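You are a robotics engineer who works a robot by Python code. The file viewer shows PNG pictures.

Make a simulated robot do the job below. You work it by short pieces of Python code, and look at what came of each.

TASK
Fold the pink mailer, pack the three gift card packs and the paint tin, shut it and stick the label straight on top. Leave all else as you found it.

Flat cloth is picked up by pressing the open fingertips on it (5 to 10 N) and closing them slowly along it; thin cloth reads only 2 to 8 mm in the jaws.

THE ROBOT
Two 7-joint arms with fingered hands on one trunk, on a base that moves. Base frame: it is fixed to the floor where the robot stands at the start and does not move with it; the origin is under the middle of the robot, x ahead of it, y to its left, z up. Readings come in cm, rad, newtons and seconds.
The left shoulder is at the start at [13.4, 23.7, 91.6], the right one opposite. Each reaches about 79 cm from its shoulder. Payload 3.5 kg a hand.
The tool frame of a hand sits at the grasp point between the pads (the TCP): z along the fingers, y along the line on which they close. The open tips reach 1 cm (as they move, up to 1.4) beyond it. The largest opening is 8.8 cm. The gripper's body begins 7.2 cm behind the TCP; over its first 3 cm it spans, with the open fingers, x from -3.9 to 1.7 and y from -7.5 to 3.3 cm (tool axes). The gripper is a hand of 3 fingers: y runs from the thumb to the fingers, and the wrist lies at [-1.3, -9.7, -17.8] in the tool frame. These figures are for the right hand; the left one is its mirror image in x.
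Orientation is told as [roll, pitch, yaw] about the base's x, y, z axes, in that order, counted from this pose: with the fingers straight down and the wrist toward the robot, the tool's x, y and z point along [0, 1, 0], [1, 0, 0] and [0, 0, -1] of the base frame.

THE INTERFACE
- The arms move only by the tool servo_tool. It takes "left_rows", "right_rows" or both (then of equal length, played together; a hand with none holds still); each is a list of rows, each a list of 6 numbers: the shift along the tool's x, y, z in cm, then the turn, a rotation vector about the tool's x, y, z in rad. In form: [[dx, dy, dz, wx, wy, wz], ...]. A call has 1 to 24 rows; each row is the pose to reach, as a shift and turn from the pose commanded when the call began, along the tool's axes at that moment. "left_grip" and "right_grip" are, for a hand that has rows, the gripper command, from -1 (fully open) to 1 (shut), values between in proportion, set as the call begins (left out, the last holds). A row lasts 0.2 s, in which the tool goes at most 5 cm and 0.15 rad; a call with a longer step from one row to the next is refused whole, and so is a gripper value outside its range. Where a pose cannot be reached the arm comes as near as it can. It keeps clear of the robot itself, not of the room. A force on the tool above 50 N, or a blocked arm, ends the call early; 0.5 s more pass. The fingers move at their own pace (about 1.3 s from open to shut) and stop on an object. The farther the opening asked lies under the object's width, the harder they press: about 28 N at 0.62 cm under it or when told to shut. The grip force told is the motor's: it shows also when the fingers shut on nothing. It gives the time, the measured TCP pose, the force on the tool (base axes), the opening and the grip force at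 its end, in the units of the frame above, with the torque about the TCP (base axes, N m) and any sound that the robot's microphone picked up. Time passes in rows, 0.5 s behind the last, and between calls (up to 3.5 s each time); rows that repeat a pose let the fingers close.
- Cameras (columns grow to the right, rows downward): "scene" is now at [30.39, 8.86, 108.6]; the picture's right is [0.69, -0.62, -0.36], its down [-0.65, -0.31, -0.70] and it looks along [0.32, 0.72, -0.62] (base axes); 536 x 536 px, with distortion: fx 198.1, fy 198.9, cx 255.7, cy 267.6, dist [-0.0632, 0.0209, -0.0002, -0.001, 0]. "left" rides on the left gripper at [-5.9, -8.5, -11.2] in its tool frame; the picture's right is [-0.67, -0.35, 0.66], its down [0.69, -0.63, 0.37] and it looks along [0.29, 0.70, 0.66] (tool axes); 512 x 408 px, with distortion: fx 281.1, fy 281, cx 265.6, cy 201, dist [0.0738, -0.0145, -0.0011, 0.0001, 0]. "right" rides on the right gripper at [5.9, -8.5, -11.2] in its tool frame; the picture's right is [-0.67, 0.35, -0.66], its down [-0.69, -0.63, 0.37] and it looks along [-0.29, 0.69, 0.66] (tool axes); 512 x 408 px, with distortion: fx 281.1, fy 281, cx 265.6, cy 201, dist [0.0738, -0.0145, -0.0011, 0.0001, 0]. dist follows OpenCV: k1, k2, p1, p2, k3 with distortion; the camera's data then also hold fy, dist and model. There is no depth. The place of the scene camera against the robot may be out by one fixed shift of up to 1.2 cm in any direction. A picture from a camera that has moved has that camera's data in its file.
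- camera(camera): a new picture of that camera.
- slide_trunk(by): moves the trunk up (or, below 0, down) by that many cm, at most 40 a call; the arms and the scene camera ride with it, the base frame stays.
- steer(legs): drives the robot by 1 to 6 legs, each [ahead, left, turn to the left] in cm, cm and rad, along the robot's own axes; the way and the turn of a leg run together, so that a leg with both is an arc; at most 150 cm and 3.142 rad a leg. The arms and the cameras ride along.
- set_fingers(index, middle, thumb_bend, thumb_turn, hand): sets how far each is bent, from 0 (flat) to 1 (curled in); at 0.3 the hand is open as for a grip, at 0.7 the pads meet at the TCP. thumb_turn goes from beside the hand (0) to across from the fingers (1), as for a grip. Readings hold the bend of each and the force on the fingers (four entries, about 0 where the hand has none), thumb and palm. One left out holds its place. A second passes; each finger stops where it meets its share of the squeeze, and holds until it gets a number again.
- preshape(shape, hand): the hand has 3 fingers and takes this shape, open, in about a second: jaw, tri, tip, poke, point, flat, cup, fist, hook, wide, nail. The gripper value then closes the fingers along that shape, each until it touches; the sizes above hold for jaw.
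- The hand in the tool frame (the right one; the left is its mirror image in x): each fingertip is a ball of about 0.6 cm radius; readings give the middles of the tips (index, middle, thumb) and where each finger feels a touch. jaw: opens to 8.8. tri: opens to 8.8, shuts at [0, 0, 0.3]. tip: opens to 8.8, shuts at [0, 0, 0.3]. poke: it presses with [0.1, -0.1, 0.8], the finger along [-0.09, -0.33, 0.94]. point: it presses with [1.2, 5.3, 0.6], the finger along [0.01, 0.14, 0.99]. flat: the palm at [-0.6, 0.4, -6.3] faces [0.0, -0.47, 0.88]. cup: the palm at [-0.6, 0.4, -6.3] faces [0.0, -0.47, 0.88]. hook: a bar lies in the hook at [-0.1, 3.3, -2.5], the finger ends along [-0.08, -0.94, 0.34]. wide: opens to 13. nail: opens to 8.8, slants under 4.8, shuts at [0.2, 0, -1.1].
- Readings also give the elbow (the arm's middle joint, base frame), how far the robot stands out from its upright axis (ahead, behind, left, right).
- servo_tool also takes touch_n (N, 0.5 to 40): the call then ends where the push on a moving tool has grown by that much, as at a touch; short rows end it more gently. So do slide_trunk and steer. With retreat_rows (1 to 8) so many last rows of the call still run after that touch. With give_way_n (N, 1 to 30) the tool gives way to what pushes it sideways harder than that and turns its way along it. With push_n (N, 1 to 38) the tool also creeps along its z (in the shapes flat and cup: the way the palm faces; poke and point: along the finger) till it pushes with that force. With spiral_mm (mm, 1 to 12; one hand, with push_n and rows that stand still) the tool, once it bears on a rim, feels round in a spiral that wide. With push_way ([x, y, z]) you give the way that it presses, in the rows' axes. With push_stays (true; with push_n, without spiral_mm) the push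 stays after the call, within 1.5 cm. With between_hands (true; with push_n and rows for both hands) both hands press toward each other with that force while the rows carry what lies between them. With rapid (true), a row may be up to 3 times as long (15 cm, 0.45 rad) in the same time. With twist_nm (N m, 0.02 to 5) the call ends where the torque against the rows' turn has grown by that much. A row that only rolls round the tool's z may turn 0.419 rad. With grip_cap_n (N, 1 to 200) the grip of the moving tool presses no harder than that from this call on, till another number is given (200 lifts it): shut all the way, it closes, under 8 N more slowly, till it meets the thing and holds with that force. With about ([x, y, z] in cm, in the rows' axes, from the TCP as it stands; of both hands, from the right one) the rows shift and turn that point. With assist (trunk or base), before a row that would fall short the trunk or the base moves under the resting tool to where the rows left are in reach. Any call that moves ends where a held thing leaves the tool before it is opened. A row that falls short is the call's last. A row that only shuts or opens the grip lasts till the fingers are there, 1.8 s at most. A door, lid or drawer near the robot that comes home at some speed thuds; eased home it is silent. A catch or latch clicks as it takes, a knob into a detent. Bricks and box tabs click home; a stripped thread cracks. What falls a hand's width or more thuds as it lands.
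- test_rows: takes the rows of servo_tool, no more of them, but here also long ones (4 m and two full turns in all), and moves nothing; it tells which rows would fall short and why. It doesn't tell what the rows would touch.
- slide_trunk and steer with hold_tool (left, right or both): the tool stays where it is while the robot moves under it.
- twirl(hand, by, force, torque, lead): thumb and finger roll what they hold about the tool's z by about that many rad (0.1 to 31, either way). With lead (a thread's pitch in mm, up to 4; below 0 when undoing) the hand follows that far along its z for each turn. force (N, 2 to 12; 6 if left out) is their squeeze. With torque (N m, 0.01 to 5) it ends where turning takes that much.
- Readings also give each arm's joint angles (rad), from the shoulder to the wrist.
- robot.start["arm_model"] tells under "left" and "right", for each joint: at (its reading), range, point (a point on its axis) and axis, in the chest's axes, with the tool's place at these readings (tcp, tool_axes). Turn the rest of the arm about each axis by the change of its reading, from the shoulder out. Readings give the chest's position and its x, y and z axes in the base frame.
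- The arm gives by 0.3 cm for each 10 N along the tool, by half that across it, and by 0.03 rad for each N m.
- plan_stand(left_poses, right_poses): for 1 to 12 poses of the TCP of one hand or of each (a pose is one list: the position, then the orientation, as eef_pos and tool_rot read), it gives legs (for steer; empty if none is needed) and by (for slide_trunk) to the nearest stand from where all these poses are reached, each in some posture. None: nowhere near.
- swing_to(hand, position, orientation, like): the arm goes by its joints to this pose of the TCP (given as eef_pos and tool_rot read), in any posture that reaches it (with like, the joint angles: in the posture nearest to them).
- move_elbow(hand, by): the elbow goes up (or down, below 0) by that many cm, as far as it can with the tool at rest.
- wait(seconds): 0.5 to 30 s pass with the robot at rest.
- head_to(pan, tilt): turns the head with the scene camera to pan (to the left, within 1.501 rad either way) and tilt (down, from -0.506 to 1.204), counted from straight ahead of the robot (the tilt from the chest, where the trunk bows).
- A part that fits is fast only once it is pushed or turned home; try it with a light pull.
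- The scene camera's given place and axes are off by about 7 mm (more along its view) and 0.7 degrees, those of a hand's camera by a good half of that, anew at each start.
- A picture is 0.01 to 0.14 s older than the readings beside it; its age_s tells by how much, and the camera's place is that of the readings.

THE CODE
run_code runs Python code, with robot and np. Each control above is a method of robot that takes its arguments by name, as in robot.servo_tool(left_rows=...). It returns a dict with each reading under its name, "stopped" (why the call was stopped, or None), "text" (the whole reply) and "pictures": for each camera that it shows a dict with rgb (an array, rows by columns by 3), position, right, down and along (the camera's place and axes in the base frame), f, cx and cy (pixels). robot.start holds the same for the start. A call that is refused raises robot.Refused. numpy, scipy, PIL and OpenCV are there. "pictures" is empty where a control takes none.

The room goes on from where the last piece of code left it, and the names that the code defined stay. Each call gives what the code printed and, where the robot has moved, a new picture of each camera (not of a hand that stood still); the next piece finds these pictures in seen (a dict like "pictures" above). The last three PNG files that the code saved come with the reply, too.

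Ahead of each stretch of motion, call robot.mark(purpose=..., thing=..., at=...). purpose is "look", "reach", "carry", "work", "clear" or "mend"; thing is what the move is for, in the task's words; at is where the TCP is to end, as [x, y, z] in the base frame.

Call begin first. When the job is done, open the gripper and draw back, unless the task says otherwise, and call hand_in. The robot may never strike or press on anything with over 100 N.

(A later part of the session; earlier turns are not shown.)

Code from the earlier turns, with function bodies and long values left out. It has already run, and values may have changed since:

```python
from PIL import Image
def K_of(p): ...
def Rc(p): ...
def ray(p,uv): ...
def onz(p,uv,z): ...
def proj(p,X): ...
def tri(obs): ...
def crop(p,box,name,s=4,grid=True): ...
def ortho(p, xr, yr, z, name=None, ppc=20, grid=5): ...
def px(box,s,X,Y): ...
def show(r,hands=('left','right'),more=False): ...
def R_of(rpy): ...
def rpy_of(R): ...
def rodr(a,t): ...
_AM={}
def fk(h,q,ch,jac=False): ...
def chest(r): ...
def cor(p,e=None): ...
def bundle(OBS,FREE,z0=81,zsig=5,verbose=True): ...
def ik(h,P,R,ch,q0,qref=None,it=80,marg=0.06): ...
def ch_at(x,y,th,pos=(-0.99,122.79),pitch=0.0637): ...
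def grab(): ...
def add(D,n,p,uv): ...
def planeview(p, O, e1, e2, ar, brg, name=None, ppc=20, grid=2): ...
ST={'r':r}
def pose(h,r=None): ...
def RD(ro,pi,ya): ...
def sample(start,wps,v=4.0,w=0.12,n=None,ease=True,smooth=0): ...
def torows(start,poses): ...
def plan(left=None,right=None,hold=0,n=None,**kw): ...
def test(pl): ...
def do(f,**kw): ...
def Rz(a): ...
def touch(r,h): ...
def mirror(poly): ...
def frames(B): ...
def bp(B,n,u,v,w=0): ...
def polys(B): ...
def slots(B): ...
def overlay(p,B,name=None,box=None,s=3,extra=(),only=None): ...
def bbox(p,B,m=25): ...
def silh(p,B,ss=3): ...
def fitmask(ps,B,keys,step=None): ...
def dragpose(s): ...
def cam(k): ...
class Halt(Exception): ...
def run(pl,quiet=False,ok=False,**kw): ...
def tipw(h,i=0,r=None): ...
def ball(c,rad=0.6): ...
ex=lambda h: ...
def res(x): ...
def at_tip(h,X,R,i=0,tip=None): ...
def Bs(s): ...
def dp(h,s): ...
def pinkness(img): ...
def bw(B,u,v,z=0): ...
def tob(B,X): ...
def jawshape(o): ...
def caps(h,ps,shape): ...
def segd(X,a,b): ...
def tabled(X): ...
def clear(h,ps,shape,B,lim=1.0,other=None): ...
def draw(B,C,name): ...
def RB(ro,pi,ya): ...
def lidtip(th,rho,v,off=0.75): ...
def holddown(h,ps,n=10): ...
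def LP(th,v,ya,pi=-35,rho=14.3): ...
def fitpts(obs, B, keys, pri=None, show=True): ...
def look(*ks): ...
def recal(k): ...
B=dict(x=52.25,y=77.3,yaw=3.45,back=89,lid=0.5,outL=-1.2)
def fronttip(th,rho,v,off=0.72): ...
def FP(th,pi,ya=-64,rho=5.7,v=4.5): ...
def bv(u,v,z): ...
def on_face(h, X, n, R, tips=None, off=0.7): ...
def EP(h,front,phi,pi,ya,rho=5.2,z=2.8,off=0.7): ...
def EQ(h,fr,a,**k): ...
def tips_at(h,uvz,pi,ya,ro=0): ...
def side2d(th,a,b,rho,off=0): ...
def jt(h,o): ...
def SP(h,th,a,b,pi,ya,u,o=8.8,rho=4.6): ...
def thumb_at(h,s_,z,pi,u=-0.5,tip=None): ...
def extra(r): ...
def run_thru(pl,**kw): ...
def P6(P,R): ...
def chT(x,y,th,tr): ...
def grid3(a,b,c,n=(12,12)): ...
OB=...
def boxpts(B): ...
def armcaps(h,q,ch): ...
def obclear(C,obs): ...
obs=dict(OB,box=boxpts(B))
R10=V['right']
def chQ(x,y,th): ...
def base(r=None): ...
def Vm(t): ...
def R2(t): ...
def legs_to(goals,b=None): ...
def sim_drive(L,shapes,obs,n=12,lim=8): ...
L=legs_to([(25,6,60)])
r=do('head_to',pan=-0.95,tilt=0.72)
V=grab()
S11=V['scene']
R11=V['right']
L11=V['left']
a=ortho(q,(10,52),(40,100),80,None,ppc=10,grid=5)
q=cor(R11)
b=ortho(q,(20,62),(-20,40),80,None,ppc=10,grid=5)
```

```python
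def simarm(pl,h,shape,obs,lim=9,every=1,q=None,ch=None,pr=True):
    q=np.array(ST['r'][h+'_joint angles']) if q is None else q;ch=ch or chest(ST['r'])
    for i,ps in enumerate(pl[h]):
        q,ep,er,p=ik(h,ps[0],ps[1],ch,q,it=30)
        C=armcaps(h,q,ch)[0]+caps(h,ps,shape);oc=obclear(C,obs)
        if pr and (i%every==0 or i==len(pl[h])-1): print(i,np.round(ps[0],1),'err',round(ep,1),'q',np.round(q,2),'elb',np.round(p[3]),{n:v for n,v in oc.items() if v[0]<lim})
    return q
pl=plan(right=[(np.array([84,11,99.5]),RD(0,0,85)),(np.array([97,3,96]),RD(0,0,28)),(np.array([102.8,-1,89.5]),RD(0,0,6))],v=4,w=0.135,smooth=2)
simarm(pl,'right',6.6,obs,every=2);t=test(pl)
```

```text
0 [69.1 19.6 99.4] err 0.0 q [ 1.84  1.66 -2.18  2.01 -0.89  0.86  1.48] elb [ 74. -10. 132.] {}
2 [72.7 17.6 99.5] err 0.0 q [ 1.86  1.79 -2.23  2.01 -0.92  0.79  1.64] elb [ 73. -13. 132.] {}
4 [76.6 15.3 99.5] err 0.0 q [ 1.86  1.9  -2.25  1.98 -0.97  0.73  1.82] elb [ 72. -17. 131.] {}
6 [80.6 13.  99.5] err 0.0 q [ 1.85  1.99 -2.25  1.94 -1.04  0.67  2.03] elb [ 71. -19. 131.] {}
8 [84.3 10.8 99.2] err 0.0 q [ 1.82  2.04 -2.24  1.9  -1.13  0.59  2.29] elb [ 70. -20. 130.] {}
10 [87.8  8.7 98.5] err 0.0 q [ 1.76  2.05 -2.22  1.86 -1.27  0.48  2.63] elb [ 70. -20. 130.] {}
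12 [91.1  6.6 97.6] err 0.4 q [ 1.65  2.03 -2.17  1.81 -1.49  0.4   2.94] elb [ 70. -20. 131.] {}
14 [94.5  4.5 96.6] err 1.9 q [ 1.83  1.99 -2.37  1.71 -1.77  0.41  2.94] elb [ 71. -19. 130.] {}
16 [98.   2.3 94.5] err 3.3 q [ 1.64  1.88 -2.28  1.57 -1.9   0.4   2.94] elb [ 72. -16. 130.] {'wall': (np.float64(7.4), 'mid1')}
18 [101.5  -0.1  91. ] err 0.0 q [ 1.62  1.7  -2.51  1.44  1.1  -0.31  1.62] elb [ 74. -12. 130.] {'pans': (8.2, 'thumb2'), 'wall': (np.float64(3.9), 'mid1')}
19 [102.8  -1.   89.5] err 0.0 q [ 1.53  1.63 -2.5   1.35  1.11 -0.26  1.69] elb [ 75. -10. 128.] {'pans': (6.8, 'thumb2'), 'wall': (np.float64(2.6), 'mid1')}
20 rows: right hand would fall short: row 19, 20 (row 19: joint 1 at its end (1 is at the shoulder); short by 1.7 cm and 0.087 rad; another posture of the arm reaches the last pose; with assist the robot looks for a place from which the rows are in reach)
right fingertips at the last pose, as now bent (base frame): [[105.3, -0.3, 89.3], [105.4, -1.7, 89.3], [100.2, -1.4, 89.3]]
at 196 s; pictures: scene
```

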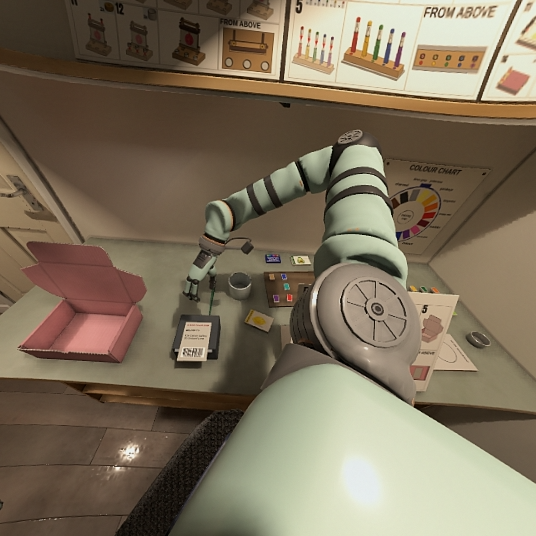

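```python
def scan(h,P,R,ch,shape,obs,seeds=60,key=lambda q:q[0],lim=10,flt=None,step=0.2):
    m=_AM[h];rng=np.random.default_rng(0);S=[]
    for _ in range(seeds):
        q0=rng.uniform(m['rg'][:,0]+.1,m['rg'][:,1]-.1)
        q,ep,er,p=ik(h,np.array(P,float),R,ch,q0,it=60)
        if ep<0.1 and er<0.01 and (flt is None or flt(q,p)) and all(np.abs(q-s[0]).max()>step for s in S): S.append((q,p))
    S.sort(key=lambda s:key(s[0]))
    for q,p in S:
        oc=obclear(armcaps(h,q,ch)[0],obs)
        print('  q',np.round(q,2),'elb',np.round(p[3]),{n:v[0] for n,v in oc.items() if v[0]<lim})
    return S
ch=chest(ST['r'])
f=lambda q,p:p[3][2]>110 and q[5]<0.3
for nm,P,R in (('tin',(105.6,-0.85,81.4),RD(0,0,6)),('tin hover',(103.5,-0.85,90),RD(0,0,6)),('avo',(106.1,-14.1,81.3),RD(0,0,7)),('box hover',(61,50,92),RD(0,0,91)),('box',(61.6,50.5,81.7),RD(0,0,91))):
    print(nm);scan('right',P,R,ch,6.6,obs,seeds=150,flt=f,step=0.3)
```

```text
tin
  q [ 0.35  1.36 -0.83  0.96  1.28 -0.56  1.06] elb [ 74. -14. 114.] {'board': 2.9, 'wall': np.float64(9.7)}
  q [ 0.76  1.44 -1.62  0.97  1.43 -0.3   1.2 ] elb [ 76. -10. 118.] {'board': 6.4, 'wall': np.float64(9.7)}
  q [ 0.89  1.42 -1.86  0.96 -1.79  0.23 -2.02] elb [ 76.  -9. 119.] {'board': 7.1, 'wall': np.float64(9.7)}
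  q [ 0.95  1.41 -1.98  0.96  1.5  -0.18  1.25] elb [ 76.  -8. 119.] {'board': 7.4, 'wall': np.float64(9.7)}
  q [ 1.1   1.36 -2.3   0.96  1.6  -0.07  1.27] elb [ 77.  -6. 120.] {'board': 8.1, 'wall': np.float64(9.7)}
  q [ 1.14  1.34 -2.38  0.96 -1.54  0.04 -1.87] elb [ 77.  -5. 120.] {'board': 8.2, 'wall': np.float64(9.7)}
  q [ 1.16  1.33 -2.45  0.95  2.13 -0.01  0.8 ] elb [ 77.  -5. 120.] {'board': 8.3, 'wall': np.float64(9.7)}
  q [ 1.16  1.32 -2.45  0.95 -0.92  0.01 -2.44] elb [ 77.  -5. 120.] {'board': 8.3, 'wall': np.float64(9.7)}
  q [ 1.17  1.32 -2.46  0.95 -0.6   0.01 -2.76] elb [ 77.  -5. 120.] {'board': 8.3, 'wall': np.float64(9.7)}
  q [ 1.17  1.32 -2.46  0.95  2.8  -0.01  0.14] elb [ 77.  -5. 120.] {'board': 8.3, 'wall': np.float64(9.7)}
  q [ 1.17  1.32 -2.47  0.95  0.13  0.01  2.81] elb [ 77.  -5. 120.] {'board': 8.3, 'wall': np.float64(9.7)}
  q [ 1.17  1.32 -2.47  0.95 -2.74 -0.01 -0.59] elb [ 77.  -5. 120.] {'board': 8.3, 'wall': np.float64(9.7)}
  q [ 1.17  1.32 -2.47  0.95  0.51  0.01  2.43] elb [ 77.  -4. 120.] {'board': 8.3, 'wall': np.float64(9.7)}
  q [ 1.18  1.31 -2.49  0.95 -1.98 -0.01 -1.35] elb [ 77.  -4. 120.] {'board': 8.3, 'wall': np.float64(9.7)}
  q [ 1.18  0.73  2.51  0.95 -0.75 -0.72 -0.94] elb [ 73.   7. 113.] {'board': 6.2, 'wall': np.float64(9.7)}
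tin hover
  q [-0.05  1.22  0.13  1.3   1.12 -1.13  1.04] elb [ 70. -19. 111.] {'board': -0.7}
  q [-0.01  1.5  -0.29  1.3   1.26 -0.85  1.19] elb [ 72. -19. 118.] {'board': 6.1}
  q [ 0.22  1.65 -0.74  1.32  1.31 -0.67  1.27] elb [ 73. -17. 122.] {'board': 9.3}
  q [ 0.5   1.7  -1.13  1.33  1.32 -0.57  1.32] elb [ 74. -16. 124.] {}
  q [ 0.96  1.72 -1.71  1.33  1.31 -0.45  1.39] elb [ 75. -14. 126.] {}
  q [ 1.14  0.48  1.94  1.33 -0.32 -1.26 -0.55] elb [ 70.  12. 111.] {'board': 8.0}
  q [ 1.54  1.62 -2.51  1.31 -2.03  0.25 -1.7 ] elb [ 75. -10. 128.] {}
  q [ 1.54  0.79  2.51  1.31 -0.83 -0.77 -1.16] elb [ 74.  10. 123.] {}
  q [ 1.54  1.62 -2.51  1.31  1.24 -0.25  1.56] elb [ 75. -10. 128.] {}
avo
  q [-0.02  1.24 -0.18  0.74  1.6  -0.58  0.28] elb [ 71. -19. 111.] {'board': -0.8, 'wall': np.float64(9.2)}
  q [ 0.06  1.36 -0.59  0.75  1.91 -0.43  0.22] elb [ 72. -18. 113.] {'board': 1.8, 'wall': np.float64(9.2)}
  q [ 0.17  1.42 -0.9   0.75  2.2  -0.33  0.09] elb [ 73. -17. 115.] {'board': 3.3, 'wall': np.float64(9.2)}
  q [ 0.28  1.46 -1.16  0.76  2.5  -0.27 -0.09] elb [ 73. -16. 116.] {'board': 4.3, 'wall': np.float64(9.2)}
  q [ 0.34  1.47 -1.28  0.76 -0.61  0.25  2.82] elb [ 74. -16. 116.] {'board': 4.6, 'wall': np.float64(9.2)}
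  q [ 0.38  1.47 -1.37  0.76  2.8  -0.24 -0.3 ] elb [ 74. -15. 116.] {'board': 4.8, 'wall': np.float64(9.2)}
  q [ 0.45  1.48 -1.51  0.76 -0.24  0.23  2.58] elb [ 74. -15. 117.] {'board': 5.2, 'wall': np.float64(9.2)}
  q [ 0.54  1.47 -1.7   0.76  0.08  0.23  2.35] elb [ 74. -14. 117.] {'board': 5.5, 'wall': np.float64(9.2)}
  q [ 0.58  1.47 -1.78  0.76 -2.8  -0.23 -0.77] elb [ 75. -14. 117.] {'board': 5.6, 'wall': np.float64(9.2)}
  q [ 0.77  1.43 -2.19  0.76 -2.18 -0.3  -1.13] elb [ 75. -11. 118.] {'board': 6.0, 'wall': np.float64(9.2)}
  q [ 0.77  1.43 -2.2   0.75  0.81  0.3   1.86] elb [ 75. -11. 118.] {'board': 6.0, 'wall': np.float64(9.2)}
  q [ 0.87  1.39 -2.45  0.75 -1.88 -0.37 -1.24] elb [ 76. -10. 118.] {'board': 6.0, 'wall': np.float64(9.2)}
  q [ 0.88  0.93  2.51  0.75 -0.56 -0.93 -0.93] elb [ 74.  -2. 111.] {'board': 0.4, 'wall': np.float64(9.2)}
box hover
  q [ 1.08  0.64 -1.01  1.44  1.24 -1.13  0.71] elb [ 70.  13. 111.] {'board': 8.5, 'box': 5.2}
  q [ 1.38  0.74 -1.5   1.44  1.33 -0.79  0.84] elb [ 71.  14. 119.] {'box': 5.2}
  q [ 1.57  0.73 -1.8   1.44  1.36 -0.58  0.92] elb [ 70.  16. 124.] {'box': 5.2}
  q [ 1.83  0.6  -2.23  1.43 -1.94  0.26 -2.16] elb [ 66.  19. 129.] {'box': 5.2}
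  q [ 1.85  0.59 -2.27  1.43  1.31 -0.22  1.14] elb [ 66.  20. 130.] {'box': 5.2}
  q [ 1.93  0.5  -2.44  1.43 -2.2   0.09 -1.64] elb [ 63.  21. 131.] {'box': 5.2}
  q [ 1.95  0.48 -2.48  1.43  0.65 -0.06  1.9 ] elb [ 62.  22. 132.] {'box': 5.2}
  q [ 1.96  0.46 -2.5   1.43 -2.8   0.05 -0.97] elb [ 62.  22. 132.] {'box': 5.2}
box
  q [ 1.2   0.57 -1.49  1.16  1.21 -0.62  0.68] elb [ 68.  15. 112.] {'box': 2.2}
  q [ 1.36  0.56 -1.8   1.16  1.25 -0.43  0.82] elb [ 68.  18. 116.] {'box': 2.3}
  q [ 1.55  0.48 -2.17  1.15 -2.08  0.2  -2.14] elb [ 65.  21. 120.] {'box': 2.5}
  q [ 1.61  0.43 -2.3   1.15  0.95 -0.12  1.4 ] elb [ 64.  22. 121.] {'box': 2.5}
  q [ 1.63  0.41 -2.35  1.15 -2.41  0.09 -1.58] elb [ 64.  22. 121.] {'box': 2.5}
  q [ 1.64  0.39 -2.38  1.15  0.61 -0.08  1.8 ] elb [ 63.  22. 121.] {'box': 2.5}
  q [ 1.65  0.38 -2.4   1.15 -2.79  0.07 -1.13] elb [ 63.  22. 122.] {'box': 2.5}
  q [ 1.65  0.38 -2.41  1.15  0.33 -0.07  2.1 ] elb [ 63.  23. 122.] {'box': 2.5}
  q [ 1.66  0.37 -2.44  1.15  0.05 -0.06  2.41] elb [ 63.  23. 122.] {'box': 2.5}
  q [ 1.67  0.35 -2.47  1.15  2.8   0.07 -0.38] elb [ 62.  23. 122.] {'box': 2.5}
  q [ 1.68  0.34 -2.49  1.15 -0.43 -0.07  2.94] elb [ 62.  23. 122.] {'box': 2.5}
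at 196 s; pictures: none, as the robot has not moved
```

```python
def simswing(h,q1,shape,obs,lim=9,n=10,q0=None,ch=None):
    q0=np.array(ST['r'][h+'_joint angles']) if q0 is None else q0;ch=ch or chest(ST['r']);mn=99
    for s in np.linspace(0,1,n+1):
        q=q0+(q1-q0)*s;C,ps,p=armcaps(h,q,ch);oc=obclear(C+caps(h,ps,shape),obs);mn=min(mn,min(v[0] for v in oc.values()))
        print(round(s,1),np.round(ps[0],1),np.round(np.degrees(rpy_of(ps[1]))),'elb',np.round(p[3]),{n:(float(v[0]),v[1]) for n,v in oc.items() if v[0]<lim})
    return mn
Ph=np.array([103.0,-0.9,90]);Rh=RD(0,0,6)
q1,ep,er,p=ik('right',Ph,Rh,ch,np.array([1.0,1.7,-1.76,1.33,1.31,-0.44,1.39]));print(q1,ep)
mn=simswing('right',q1,3.8,obs)
if mn>3:
    robot.mark(purpose='reach',thing='paint tin',at=[105.6,-0.85,81.3])
    r=do('swing_to',hand='right',position=[float(v) for v in Ph],orientation=[float(v) for v in rpy_of(Rh)],like=[float(v) for v in q1]);show(r,('right',),True)
```

```text
[ 0.997  1.729 -1.757  1.364  1.267 -0.449  1.439] 0.001004992005486752
0.0 [67.7 20.  99.7] [ -0.   0. 146.] elb [ 75.  -9. 132.] {}
0.1 [69.7 22.2 99.5] [ -0.  -6. 133.] elb [ 75.  -9. 132.] {}
0.2 [72.9 24.  99.2] [  0. -11. 120.] elb [ 75. -10. 131.] {}
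0.3 [77.1 24.8 98.7] [  2. -14. 106.] elb [ 75. -10. 130.] {}
0.4 [81.9 24.5 97.9] [  3. -15.  91.] elb [ 75. -11. 129.] {}
0.5 [87.  22.9 96.7] [  5. -15.  76.] elb [ 75. -11. 129.] {'cup': (7.5, 'thumb2')}
0.6 [91.9 19.9 95.4] [  5. -13.  61.] elb [ 75. -12. 128.] {'cup': (6.5, 'thumb2')}
0.7 [96.3 15.8 93.9] [  5. -11.  47.] elb [ 75. -12. 128.] {'cup': (7.1, 'thumb2')}
0.8 [99.7 10.6 92.4] [ 4. -8. 33.] elb [ 75. -13. 127.] {'wall': (7.0, 'mid1')}
0.9 [101.9   5.   91.1] [ 2. -4. 19.] elb [ 75. -13. 127.] {'pans': (8.5, 'thumb2'), 'wall': (4.5, 'mid1')}
1.0 [103.   -0.9  90. ] [0. 0. 6.] elb [ 74. -14. 126.] {'pans': (7.6, 'thumb2'), 'wall': (3.3, 'mid1')}
t 199.2 stopped None
right pos [103.04, -0.96, 90.01] rot [0.001, 0.001, 0.105] F [-0.1, -0.6, -0.5] open 3.82 gf 0.1 ff [0.0, 0.0, 0.0, 0.1, 0.0, 0.0]
   q [0.974, 1.745, -1.726, 1.377, 1.274, -0.452, 1.428] elbow [74.1, -14.14, 126.63] tips [[0.48, 2.5, 0.28], [-0.93, 2.64, 0.29], [-0.04, -2.68, 0.31]] T [-0.05, -0.01, -0.03]
at 199 s; pictures: scene, right
```

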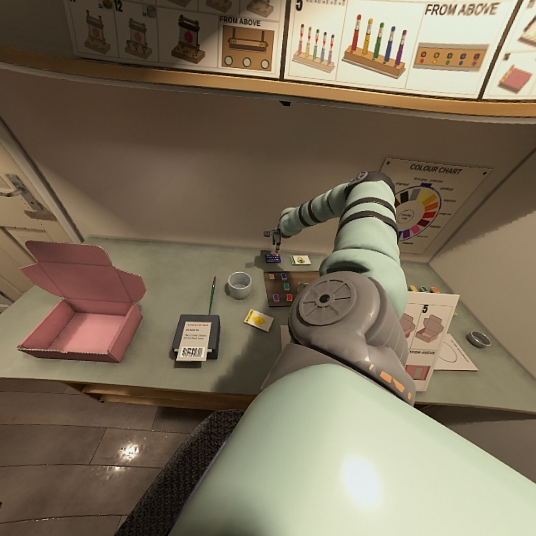

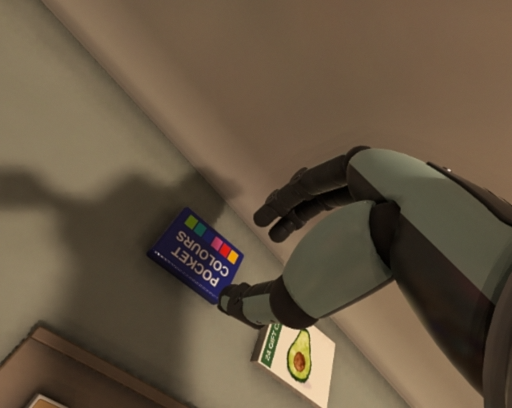

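```python
V=grab();R12=V['right'];S12=V['scene']
q=dict(R12);q['rgb']=np.clip(R12['rgb'].astype(float)*1.7,0,255).astype('u1')
crop(q,(135,195,255,315),'a.png',s=8)
crop(q,(238,300,358,408),'b.png',s=8)
crop(S12,(258,243,318,273),'c.png',s=17)
```

```text
at 199 s; pictures: a.png, b.png, c.png
```

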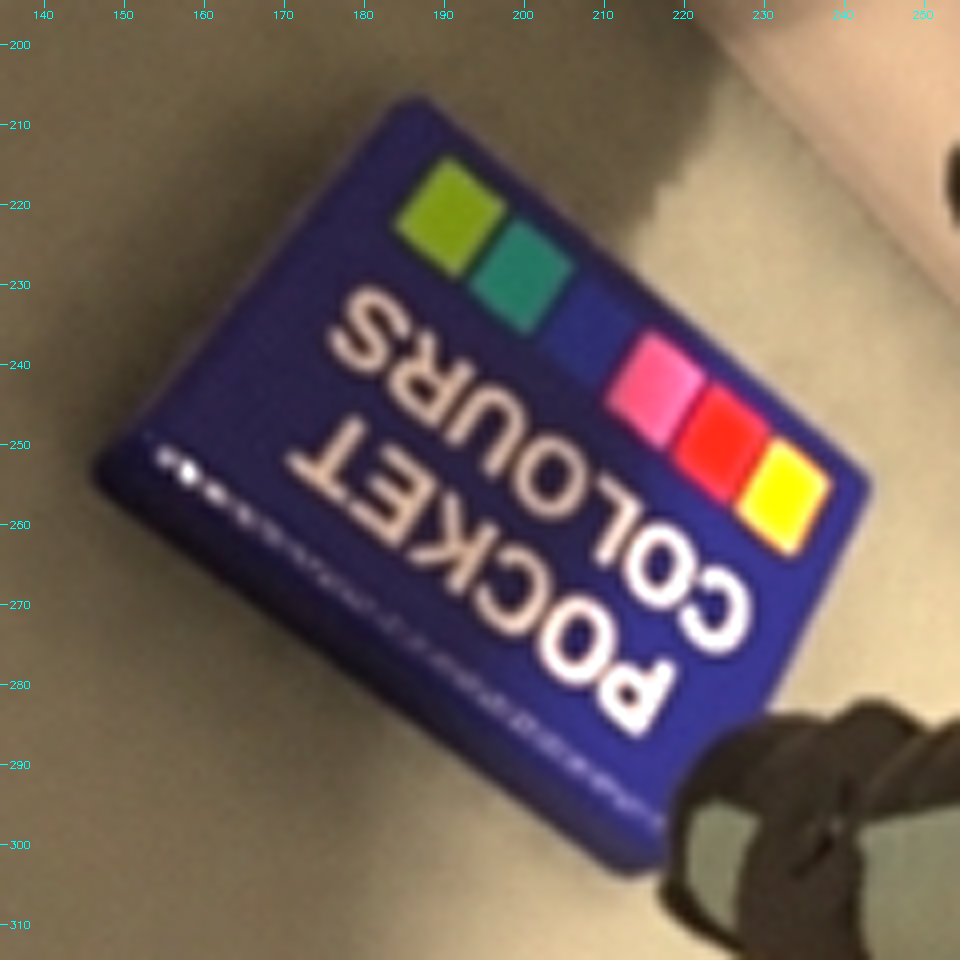

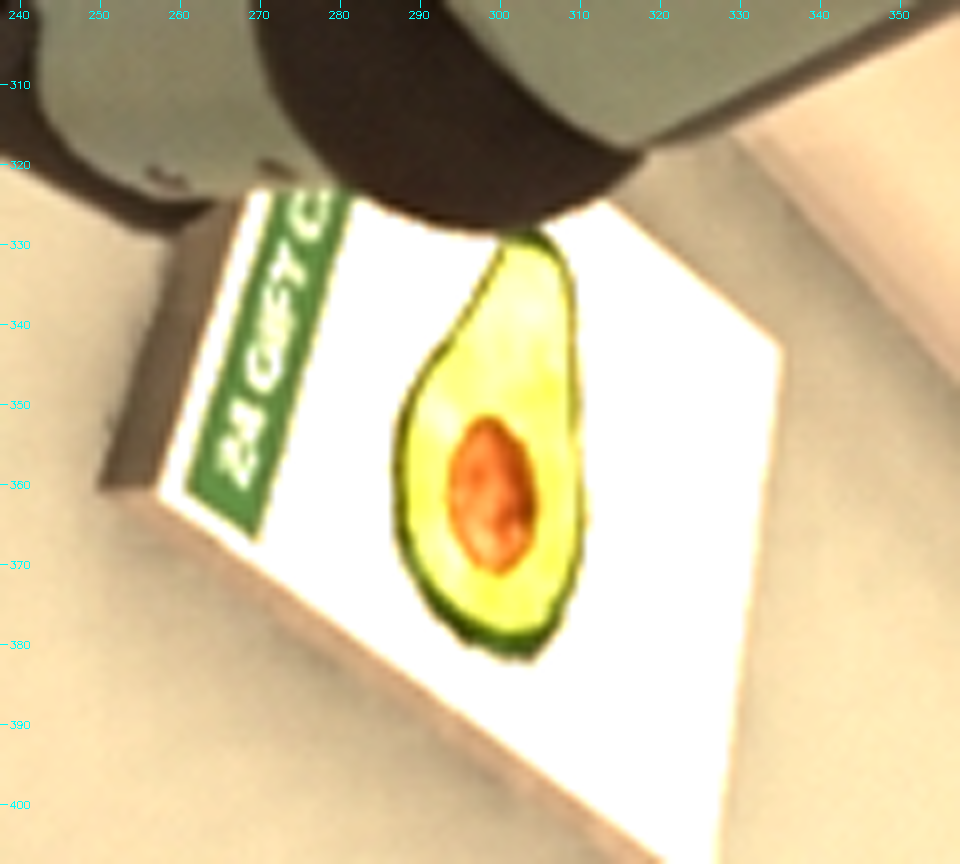

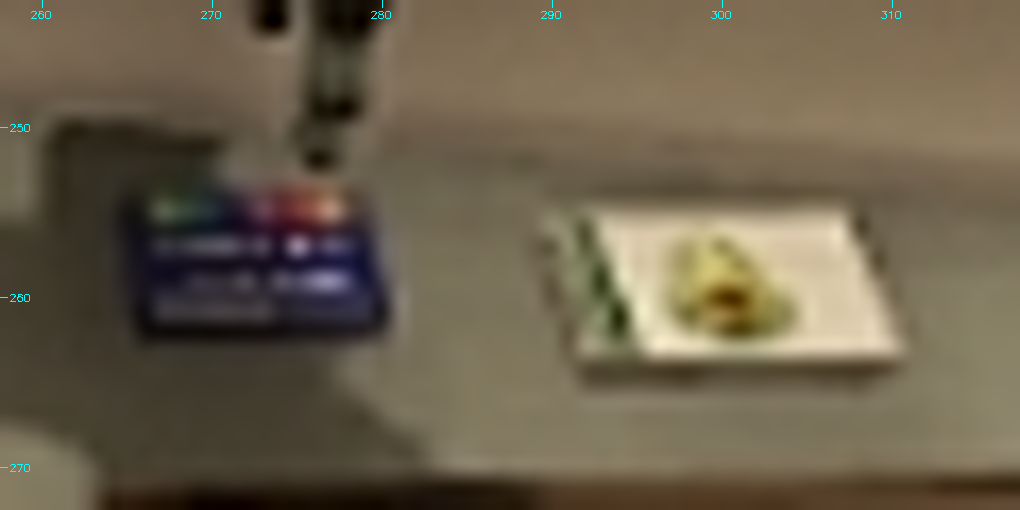

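```python
q=cor(R12);print(q['position'])
bx=(135,195);bb=(238,300)
pb=onz(q,px(bb,8,98,490),80.1)[0];print('avo front-left bottom',pb)
for z in (81.0,81.1,81.2,81.3,81.4,81.5): print(z,np.round(onz(q,np.array([px(bb,8,157,493),px(bb,8,784,346),px(bb,8,716,880)]),z),2).tolist())
# tin: bottom front edge, top back edge
print('tin bottom front',np.round(onz(q,np.array([px(bx,8,110,505),px(bx,8,600,868)]),80.25),2).tolist())
for z in (81.2,81.5,81.8): print(z,'back',np.round(onz(q,np.array([px(bx,8,440,103),px(bx,8,860,462)]),z),2).tolist(),'glint',np.round(onz(q,np.array([px(bx,8,165,458),px(bx,8,655,825)]),z),2).tolist(),'left',np.round(onz(q,np.array([px(bx,8,385,108),px(bx,8,130,425)]),z),2).tolist(),'right',np.round(onz(q,np.array([px(bx,8,870,500),px(bx,8,770,705)]),z),2).tolist())
print('wall',np.round(onz(q,np.array([px(bx,8,700,10),px(bx,8,955,305),px(bb,8,740,135),px(bb,8,955,385),(45,10)]),80.1),2).tolist())
# triangulate tin text features with head camera
print(tri([(q,px(bx,8,780,495)),(cor(S12),px((258,243),17,332,209))]))
print(tri([(q,px(bb,8,492,495)),(cor(S12),px((258,243),17,728,298))]))
print(tri([(q,px(bb,8,784,346)),(cor(S12),px((258,243),17,848,208))]))
```

```text
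[ 93.839   4.041 101.531]
avo front-left bottom [102.922 -10.181  80.1  ]
81.0 [[102.93, -10.23, 81.0], [110.15, -18.2, 81.0], [104.42, -19.14, 81.0]]
81.1 [[102.89, -10.17, 81.1], [110.07, -18.09, 81.1], [104.37, -19.02, 81.1]]
81.2 [[102.85, -10.1, 81.2], [109.99, -17.98, 81.2], [104.32, -18.91, 81.2]]
81.3 [[102.8, -10.03, 81.3], [109.92, -17.87, 81.3], [104.27, -18.8, 81.3]]
81.4 [[102.76, -9.96, 81.4], [109.84, -17.76, 81.4], [104.22, -18.68, 81.4]]
81.5 [[102.71, -9.89, 81.5], [109.76, -17.65, 81.5], [104.17, -18.57, 81.5]]
tin bottom front [[103.0, 1.8, 80.25], [103.82, -4.27, 80.25]]
81.2 back [[107.99, 2.52, 81.2], [108.86, -3.71, 81.2]] glint [[103.23, 1.86, 81.2], [104.07, -4.12, 81.2]] left [[107.45, 2.87, 81.2], [103.22, 2.29, 81.2]] right [[108.61, -4.08, 81.2], [105.9, -4.44, 81.2]]
81.5 back [[107.78, 2.55, 81.5], [108.64, -3.6, 81.5]] glint [[103.09, 1.89, 81.5], [103.92, -4.0, 81.5]] left [[107.25, 2.89, 81.5], [103.08, 2.32, 81.5]] right [[108.39, -3.96, 81.5], [105.72, -4.32, 81.5]]
81.8 back [[107.57, 2.57, 81.8], [108.42, -3.48, 81.8]] glint [[102.95, 1.93, 81.8], [103.77, -3.88, 81.8]] left [[107.05, 2.9, 81.8], [102.94, 2.35, 81.8]] right [[108.17, -3.84, 81.8], [105.54, -4.19, 81.8]]
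wall [[112.52, 1.09, 80.1], [112.46, -3.97, 80.1], [112.78, -17.35, 80.1], [112.75, -22.65, 80.1], [111.63, 21.04, 80.1]]
(array([107.607,  -3.031,  81.366]), [array([-0.7, -0.2]), array([ 0.1, -0.1])])
(array([105.353, -13.946,  81.402]), [array([-0.5,  0. ]), array([ 0.1, -0.1])])
(array([109.981, -17.962,  81.214]), [array([-0.,  0.]), array([ 0., -0.])])
at 199 s; pictures: none, as the robot has not moved
```

```python
Rg=RD(0,0,7.8);Pg=np.array([105.8,-0.85,81.22])
pl=plan(right=[(Pg+[-0.3,0,4.2],Rg),(Pg+[0,0,2.0],Rg),(Pg,Rg)],v=2.0,smooth=1)
simarm(pl,'right',6.6,obs,every=3,lim=7);t=test(pl)
assert 'every row' in t['text']
robot.mark(purpose='reach',thing='paint tin',at=[float(v) for v in Pg])
r=run(pl,right_grip=-0.52)
```

```text
0 [103.6  -0.9  89. ] err 0.0 q [ 0.96  1.7  -1.73  1.32  1.29 -0.42  1.4 ] elb [ 75. -14. 125.] {'pans': (6.4, 'thumb2'), 'wall': (np.float64(1.8), 'mid1')}
3 [105.6  -0.9  84. ] err 0.0 q [ 0.89  1.52 -1.77  1.06  1.47 -0.28  1.17] elb [ 76. -11. 121.] {'pans': (3.6, 'thumb2'), 'wall': (np.float64(-0.2), 'mid1')}
5 [105.8  -0.8  81.2] err 0.0 q [ 0.84  1.43 -1.77  0.96  1.54 -0.23  1.1 ] elb [ 76.  -9. 118.] {'board': (6.6, 'upper'), 'pans': (3.4, 'thumb2'), 'wall': (np.float64(-0.4), 'mid1')}
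6 rows: every row is in reach
right fingertips at the last pose, as now bent (base frame): [[108.3, 0.0, 80.9], [108.5, -1.3, 80.9], [103.2, -1.2, 80.9]]
t 201.0 stopped None
right pos [105.83, -0.67, 81.19] rot [0.001, -0.002, 0.132] F [0.6, -0.2, 0.5] open 6.75 gf 0.1 ff [0.1, 0.0, 0.0, 0.0, 0.1, 0.0]
   q [0.822, 1.436, -1.747, 0.96, 1.504, -0.232, 1.129] elbow [75.86, -9.24, 118.54] tips [[0.5, 3.96, 0.4], [-0.91, 3.89, 0.4], [-0.01, -3.96, 0.26]] T [-0.01, 0.0, 0.0]
  | right joints allow a turn about the tool's z of: [0.0, 0.0]
   miss right [ 0.03  0.18 -0.03] 0.3
at 201 s; pictures: scene, right
```

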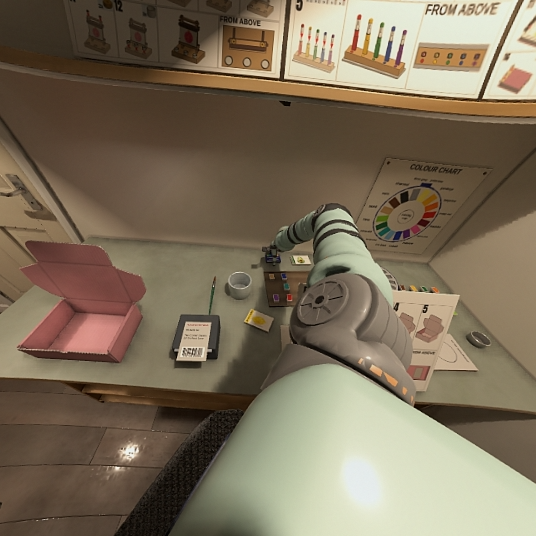

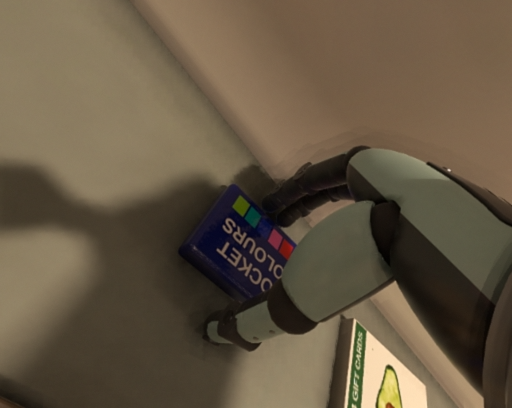

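```python
def grip(h,g,**kw):
    r=do('servo_tool',**{h+'_rows':[[0,0,0,0,0,0]],h+'_grip':g},**kw);show(r,(h,),True);return r
robot.mark(purpose='reach',thing='paint tin',at=[float(v) for v in Pg])
r=grip('right',1,grip_cap_n=12)
assert 4<r['right_opening']<5.4
P,R=pose('right')
pl=plan(right=[(P+[-0.1,0,2.5],R),(P+[-2.8,0.6,9.5],R)],v=2.6,smooth=1)
robot.mark(purpose='carry',thing='paint tin',at=[61.6,50,81.6])
r=run(pl)
```

```text
t 202.6 stopped None
right pos [105.85, -0.67, 81.18] rot [0.001, -0.002, 0.132] F [0.4, 0.6, -0.2] open 4.48 gf 11.7 ff [6.4, 4.1, 0.0, 0.0, 10.6, 0.0]
   q [0.822, 1.436, -1.747, 0.96, 1.503, -0.232, 1.131] elbow [75.86, -9.24, 118.54] tips [[0.5, 2.77, 0.3], [-0.87, 2.87, 0.28], [-0.04, -2.96, 0.27]] T [0.02, 0.0, -0.04]
  | right joints allow a turn about the tool's z of: [0.0, 0.0]
t 204.0 stopped None
right pos [102.82, -0.25, 90.85] rot [-0.001, -0.003, 0.132] F [0.7, 0.9, -0.6] open 4.37 gf 11.8 ff [7.6, 4.6, 0.0, 0.0, 12.1, 0.0]
   q [0.949, 1.761, -1.667, 1.403, 1.276, -0.473, 1.403] elbow [74.01, -14.44, 126.96] tips [[0.47, 2.72, 0.21], [-1.02, 2.73, 0.28], [-0.04, -2.96, 0.27]] T [-0.01, 0.0, 0.03]
  | right joints allow a turn about the tool's z of: [1.745, 0.0]
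   miss right [-0.23 -0.18  0.17] 0.1
at 204 s; pictures: scene, right
```

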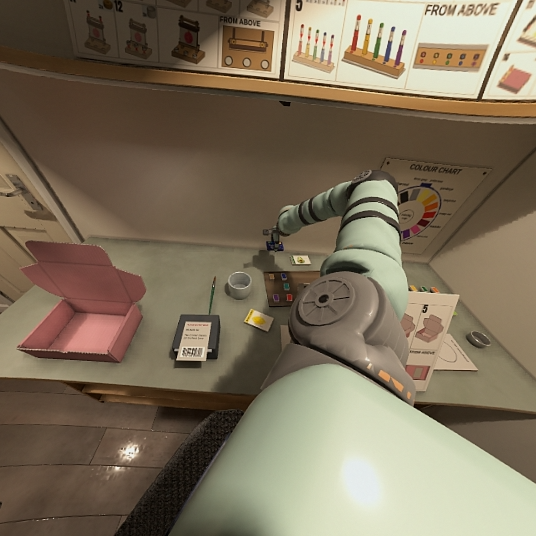

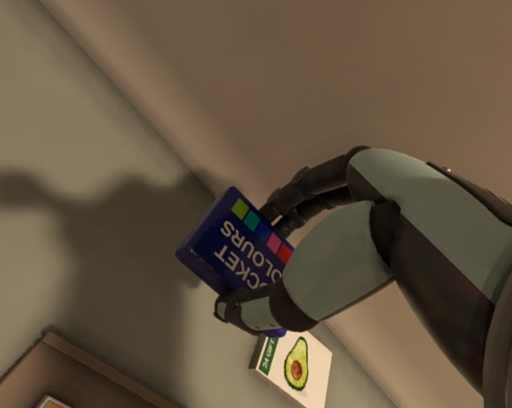

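```python
V=grab();S13=V['scene']
overlay(S13,B,'a.png',(10,225,170,375),6)
overlay(L11,B,'b.png',(30,0,330,230),3)
OB['wallx']=np.array([[200,0,0.]])
Rb=RB(0,0,90);Pb=bw(B,0,-5.2,0)*[1,1,0]+[0,0,81.45];Ph=Pb+[-1.2,-1.5,11.5]
qh,ep,er,p=ik('right',Ph,Rb,chest(ST['r']),np.array([1.55,0.73,-1.78,1.44,1.36,-0.6,0.92]));print(qh,ep,Ph)
mn=simswing('right',qh,4.5,obs)
```

```text
[ 1.581  0.767 -1.774  1.516  1.334 -0.627  0.966] 0.0004566370273607531 [60.518 49.101 92.95 ]
0.0 [102.7  -0.4  90.8] [ 0. -0.  8.] elb [ 74. -15. 127.] {'pans': (8.3, 'thumb2'), 'wall': (3.3, 'mid1')}
0.1 [100.5   6.3  88.9] [ 2.  2. 15.] elb [ 75. -12. 125.] {'pans': (6.3, 'thumb2'), 'wall': (5.4, 'mid1')}
0.2 [97.8 12.9 87.7] [ 3.  3. 23.] elb [ 76. -10. 124.] {'cup': (5.8, 'thumb1'), 'pans': (8.4, 'thumb2'), 'wall': (8.1, 'mid1')}
0.3 [94.5 19.3 87.1] [ 4.  4. 31.] elb [ 77.  -7. 123.] {'cup': (3.5, 'thumb1')}
0.4 [90.6 25.4 87. ] [ 5.  4. 39.] elb [ 77.  -3. 122.] {'cup': (5.0, 'thumb1')}
0.5 [86.4 30.9 87.4] [ 6.  4. 48.] elb [ 77.  -0. 122.] {}
0.6 [81.7 35.9 88.2] [ 6.  3. 56.] elb [ 76.   3. 122.] {'box': (5.7, 'cam')}
0.7 [76.7 40.3 89.2] [ 6.  2. 65.] elb [ 75.   6. 122.] {'box': (3.3, 'cam')}
0.8 [71.4 44.  90.4] [ 4.  2. 74.] elb [ 74.  10. 122.] {'box': (-1.1, 'flange')}
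0.9 [66.  46.9 91.7] [ 2.  1. 82.] elb [ 73.  13. 123.] {'box': (0.4, 'flange')}
1.0 [60.5 49.1 93. ] [ 0.  0. 91.] elb [ 71.  15. 124.] {'box': (4.7, 'thumb2')}
at 204 s; pictures: a.png, b.png
```

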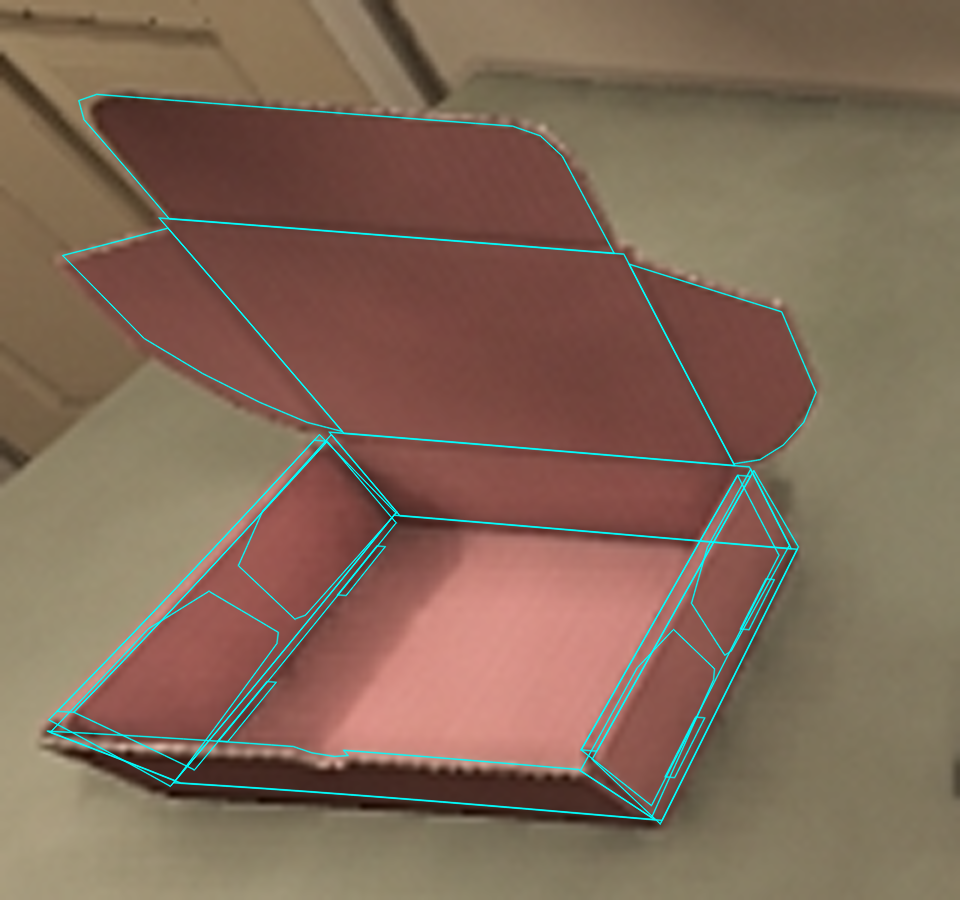

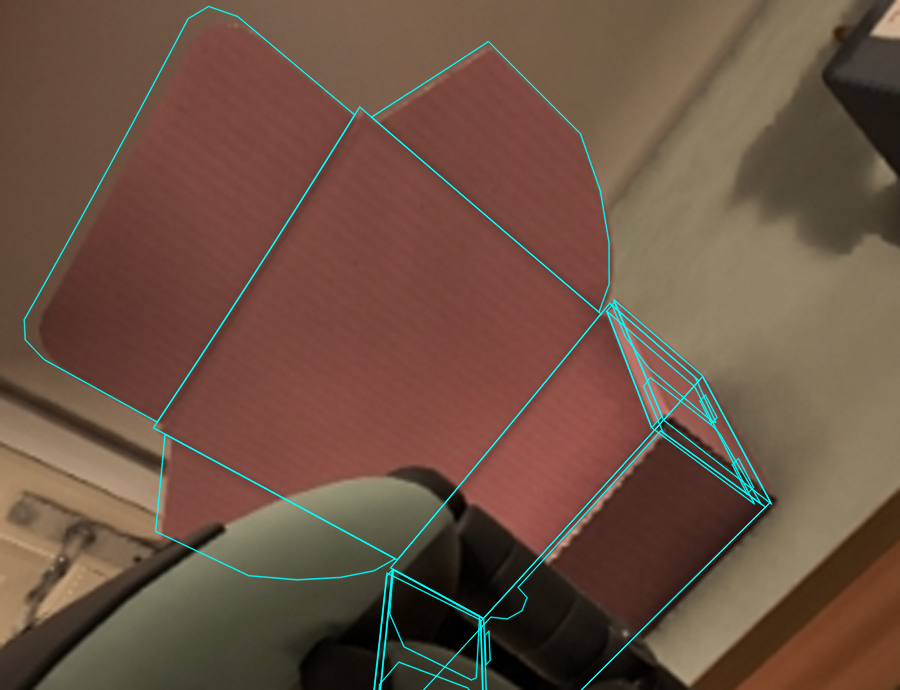

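```python
def carry_path(Pb,Rb,z=96.5,first=()):
    return list(first)+[(np.array([88,11,z]),RD(0,0,30)),(np.array([70,27,z+0.5]),RD(0,0,66)),(np.array([Pb[0]-1.5,Pb[1]-7,z-1]),Rb),(Pb+[-0.3,-0.3,10],Rb),(Pb+[0,0,5],Rb)]
Pb=bw(B,-0.2,-5.0,0)*[1,1,0]+[0,0,81.45]
pl=plan(right=carry_path(Pb,Rb)+[(Pb+[0,0,1.0],Rb)],v=4.0,w=0.13,smooth=2)
simarm(pl,'right',4.5,obs,every=2,lim=7);t=test(pl)
print(clear('right',(Pb,Rb),6.0,B,1.5))
```

```text
0 [100.8   1.3  91.6] err 0.0 q [ 0.97  1.8  -1.65  1.51  1.19 -0.53  1.49] elb [ 74. -15. 127.] {'wall': (np.float64(5.2), 'mid1')}
2 [95.6  5.3 93.6] err 0.0 q [ 1.01  1.88 -1.61  1.76  1.08 -0.61  1.56] elb [ 73. -17. 129.] {}
4 [89.8  9.7 95.6] err 0.0 q [ 1.06  1.92 -1.56  1.98  1.04 -0.72  1.59] elb [ 72. -17. 130.] {'cup': (6.6, 'thumb2')}
6 [84.  14.6 96.6] err 0.0 q [ 1.1   1.88 -1.52  2.14  1.02 -0.81  1.59] elb [ 73. -16. 130.] {}
8 [78.3 19.6 96.8] err 0.0 q [ 1.14  1.77 -1.48  2.23  1.01 -0.89  1.56] elb [ 74. -14. 128.] {}
10 [72.7 24.7 96.9] err 0.0 q [ 1.2   1.62 -1.46  2.26  1.04 -0.97  1.52] elb [ 76. -10. 127.] {}
12 [67.9 30.6 96.7] err 0.0 q [ 1.26  1.41 -1.45  2.2   1.09 -1.01  1.44] elb [ 77.  -4. 124.] {'box': (4.1, 'idx1')}
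14 [64.  37.1 96.1] err 0.0 q [ 1.33  1.18 -1.46  2.03  1.15 -0.99  1.28] elb [ 76.   3. 123.] {'box': (4.1, 'mid1')}
16 [61.  43.6 94.9] err 0.0 q [ 1.38  0.96 -1.48  1.79  1.26 -0.88  1.02] elb [ 74.   9. 121.] {'box': (6.6, 'mid2')}
18 [61.  49.1 91.1] err 0.0 q [ 1.36  0.76 -1.49  1.48  1.29 -0.79  0.86] elb [ 71.  14. 118.] {'box': (2.9, 'thumb2')}
20 [61.5 50.7 85.1] err 0.0 q [ 1.27  0.63 -1.51  1.26  1.26 -0.67  0.74] elb [ 69.  16. 114.] {'box': (1.4, 'thumb1')}
21 [61.5 50.8 82.4] err 0.0 q [ 1.24  0.58 -1.52  1.18  1.24 -0.62  0.7 ] elb [ 68.  16. 113.] {'box': (1.3, 'thumb1')}
22 rows: every row is in reach
right fingertips at the last pose, as now bent (base frame): [[60.9, 53.4, 82.1], [62.4, 53.5, 82.1], [61.5, 47.7, 82.1]]
[('idx2', 'base', 0.5), ('idx2', 'TABLE', 0.5), ('mid2', 'base', 0.4), ('mid2', 'TABLE', 0.5), ('thumb1', 'strR', 1.4), ('thumb1', 'inR', 1.0), ('thumb2', 'base', 0.5), ('thumb2', 'TABLE', 0.5)]
at 204 s; pictures: scene
```

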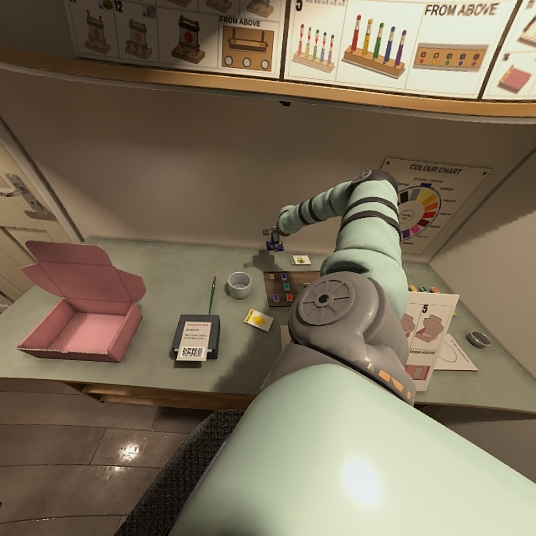

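```python
def carry_path(Pb,Rb,z=96.5,first=()):
    return list(first)+[(np.array([88,11,z]),RD(0,0,30)),(np.array([68,26.5,z+0.5]),RD(0,0,66)),(np.array([Pb[0]-1.5,Pb[1]-7,z-1]),Rb),(Pb+[-0.3,-0.3,10],Rb),(Pb+[0,0,5],Rb)]
pl=plan(right=carry_path(Pb,Rb)+[(Pb+[0,0,0.9],Rb)],v=4.0,w=0.13,smooth=2)
t=test(pl);assert 'every row' in t['text']
robot.mark(purpose='carry',thing='paint tin',at=[float(v) for v in Pb])
r=run(pl)
pl=plan(right=[(Pb+[0,0,-0.4],Rb)],v=0.35,ease=False)
r=run(pl,touch_n=2.5)
```

```text
22 rows: every row is in reach
right fingertips at the last pose, as now bent (base frame): [[60.9, 53.4, 82.0], [62.4, 53.5, 82.0], [61.5, 47.7, 82.0]]
t 209.4 stopped None
right pos [61.14, 50.88, 82.11] rot [0.003, 0.003, 1.594] F [0.4, 0.4, -0.5] open 4.37 gf 12.2 ff [7.5, 4.5, 0.0, 0.1, 12.0, 0.0]
   q [1.232, 0.585, -1.532, 1.19, 1.216, -0.604, 0.717] elbow [68.05, 16.06, 113.25] tips [[0.47, 2.72, 0.21], [-1.02, 2.73, 0.28], [-0.1, -2.96, 0.29]] T [0.0, -0.02, 0.01]
  | right joints allow a turn about the tool's z of: [1.745, 0.0]
   miss right [-0.373  0.083 -0.24 ] 0.2
t 210.9 stopped stopped in row 4 (right hand): the force on the tool changed by as much as was asked; the commanded pose now lies on the row's line, as far along as the tool got
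right pos [61.57, 50.59, 81.58] rot [0.005, 0.0, 1.595] F [-0.4, -0.1, 0.2] open 4.36 gf 11.7 ff [7.4, 4.7, 0.1, 0.1, 12.2, 0.1]
   q [1.218, 0.585, -1.534, 1.175, 1.215, -0.585, 0.696] elbow [67.86, 15.39, 112.83] tips [[0.47, 2.72, 0.21], [-1.02, 2.73, 0.28], [-0.15, -2.98, 0.18]] T [-0.02, -0.02, 0.0]
  | right joints allow a turn about the tool's z of: [1.745, 0.0] | stopped in row 4 (right hand): the force on the tool changed by as much as was asked; the commanded pose now lies on the row's line, as far along as the tool got
   miss right [ 0.057 -0.207  0.53 ] 0.3
at 211 s; pictures: scene, right
```

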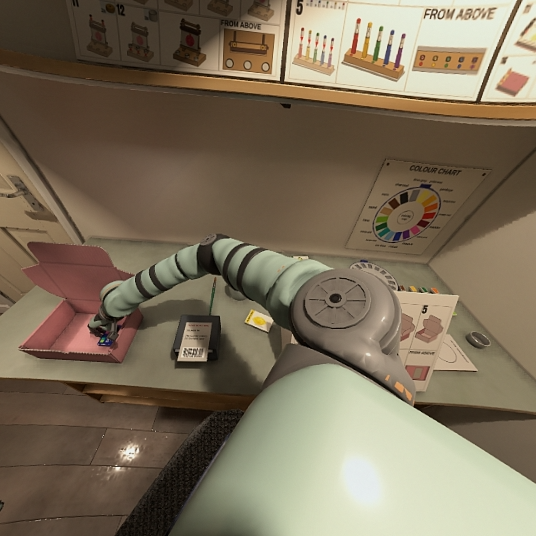

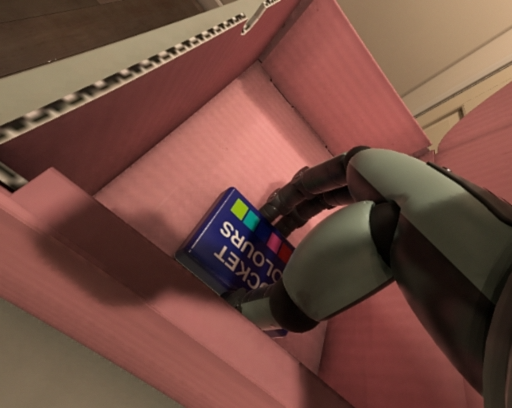

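```python
print(ST['r']['chest position'])
def obclear(C,obs):
    out={}
    for n,X in obs.items():
        d=[(segd(X,a,b)-rr,cn) for a,b,rr,cn in C];m=min(d);out[n]=(round(float(m[0]),1),m[1])
    w=max((max(a[0],b[0])+rr,cn) for a,b,rr,cn in C);out['wall']=(round(float(112.4-w[0]),1),w[1])
    return out
P,R=pose('right')
Rg=RD(0,0,9.5);Pg=np.array([106.35,-13.9,81.14])
W=[(P+[0,0.3,5],R),(P+[-0.3,0,10],R),(P+[-1.5,-7,14],R),(np.array([68,26.5,97]),RD(0,0,66)),(np.array([88,7,96.5]),RD(0,0,28)),(np.array([101,-10,91]),Rg),(Pg+[-0.4,0,4.5],Rg)]
pl=plan(right=W,v=4.2,w=0.13,smooth=2)
qe=simarm(pl,'right',7,obs,every=2,lim=7);t=test(pl)
simarm({'right':[(Pg+[0,0,z],Rg) for z in (3,2,1,0)]},'right',7,obs,q=qe,lim=7)
```

```text
[23.37, 5.25, 121.88]
0 [61.5 50.7 84.4] err 0.0 q [ 1.26  0.62 -1.53  1.24  1.25 -0.64  0.72] elb [ 69.  16. 114.] {'box': (0.6, 'thumb1')}
2 [61.1 49.1 91. ] err 0.0 q [ 1.35  0.76 -1.5   1.47  1.29 -0.77  0.85] elb [ 71.  14. 119.] {'box': (2.5, 'thumb2')}
4 [61.1 43.1 95. ] err 0.0 q [ 1.37  0.98 -1.49  1.81  1.24 -0.87  1.03] elb [ 74.   9. 122.] {'box': (6.8, 'flange')}
6 [63.8 35.7 96.2] err 0.0 q [ 1.31  1.22 -1.47  2.09  1.11 -1.    1.36] elb [ 76.   2. 123.] {'box': (4.2, 'mid1')}
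8 [67.5 28.4 96.8] err 0.0 q [ 1.23  1.46 -1.46  2.28  1.03 -1.05  1.55] elb [ 76.  -5. 125.] {'box': (5.5, 'idx1')}
10 [72.7 22.  96.9] err 0.0 q [ 1.15  1.69 -1.47  2.33  0.97 -0.97  1.62] elb [ 75. -12. 128.] {}
12 [78.6 16.2 96.7] err 0.0 q [ 1.09  1.87 -1.51  2.28  0.93 -0.85  1.63] elb [ 73. -16. 130.] {}
14 [84.5 10.4 96.5] err 0.0 q [ 1.04  1.98 -1.55  2.17  0.93 -0.72  1.63] elb [ 71. -18. 132.] {}
16 [89.9  4.3 95.5] err 0.0 q [ 0.98  2.03 -1.61  2.    0.93 -0.58  1.61] elb [ 70. -19. 132.] {}
18 [94.9 -2.  93.6] err 0.0 q [ 0.92  2.01 -1.69  1.79  0.93 -0.39  1.56] elb [ 70. -19. 132.] {}
20 [99.8 -8.1 91.2] err 0.0 q [ 0.85  1.92 -1.77  1.51  1.11 -0.2   1.38] elb [ 72. -18. 130.] {}
22 [104.2 -12.5  87.4] err 0.0 q [ 0.31  1.72 -1.26  1.12  2.28 -0.18  0.18] elb [ 73. -18. 124.] {'pans': (4.7, 'thumb2'), 'wall': (2.6, 'mid1')}
23 [106.  -13.9  85.6] err 0.0 q [ 0.19  1.59 -1.05  0.91  2.44 -0.29 -0.04] elb [ 73. -18. 120.] {'pans': (3.6, 'thumb2'), 'wall': (0.9, 'mid1')}
24 rows: every row is in reach
right fingertips at the last pose, as now bent (base frame): [[108.8, -12.8, 85.3], [109.2, -14.3, 85.3], [103.3, -14.4, 85.4]]
0 [106.4 -13.9  84.1] err 0.0 q [ 0.2   1.52 -1.02  0.82  2.44 -0.32 -0.08] elb [ 73. -17. 118.] {'board': (5.9, 'upper'), 'pans': (2.8, 'thumb2'), 'wall': (0.5, 'mid1')}
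1 [106.4 -13.9  83.1] err 0.0 q [ 0.21  1.48 -1.01  0.78  2.44 -0.33 -0.1 ] elb [ 73. -17. 117.] {'board': (5.0, 'upper'), 'pans': (2.4, 'thumb2'), 'wall': (0.5, 'mid1')}
2 [106.4 -13.9  82.1] err 0.0 q [ 0.21  1.44 -0.99  0.73  2.45 -0.34 -0.13] elb [ 73. -17. 116.] {'board': (4.0, 'upper'), 'pans': (2.2, 'thumb2'), 'wall': (0.5, 'mid1')}
3 [106.4 -13.9  81.1] err 0.0 q [ 0.21  1.4  -0.97  0.68  2.45 -0.35 -0.17] elb [ 73. -16. 114.] {'board': (3.0, 'upper'), 'pans': (2.2, 'thumb2'), 'wall': (0.5, 'mid1')}
at 211 s; pictures: scene
```

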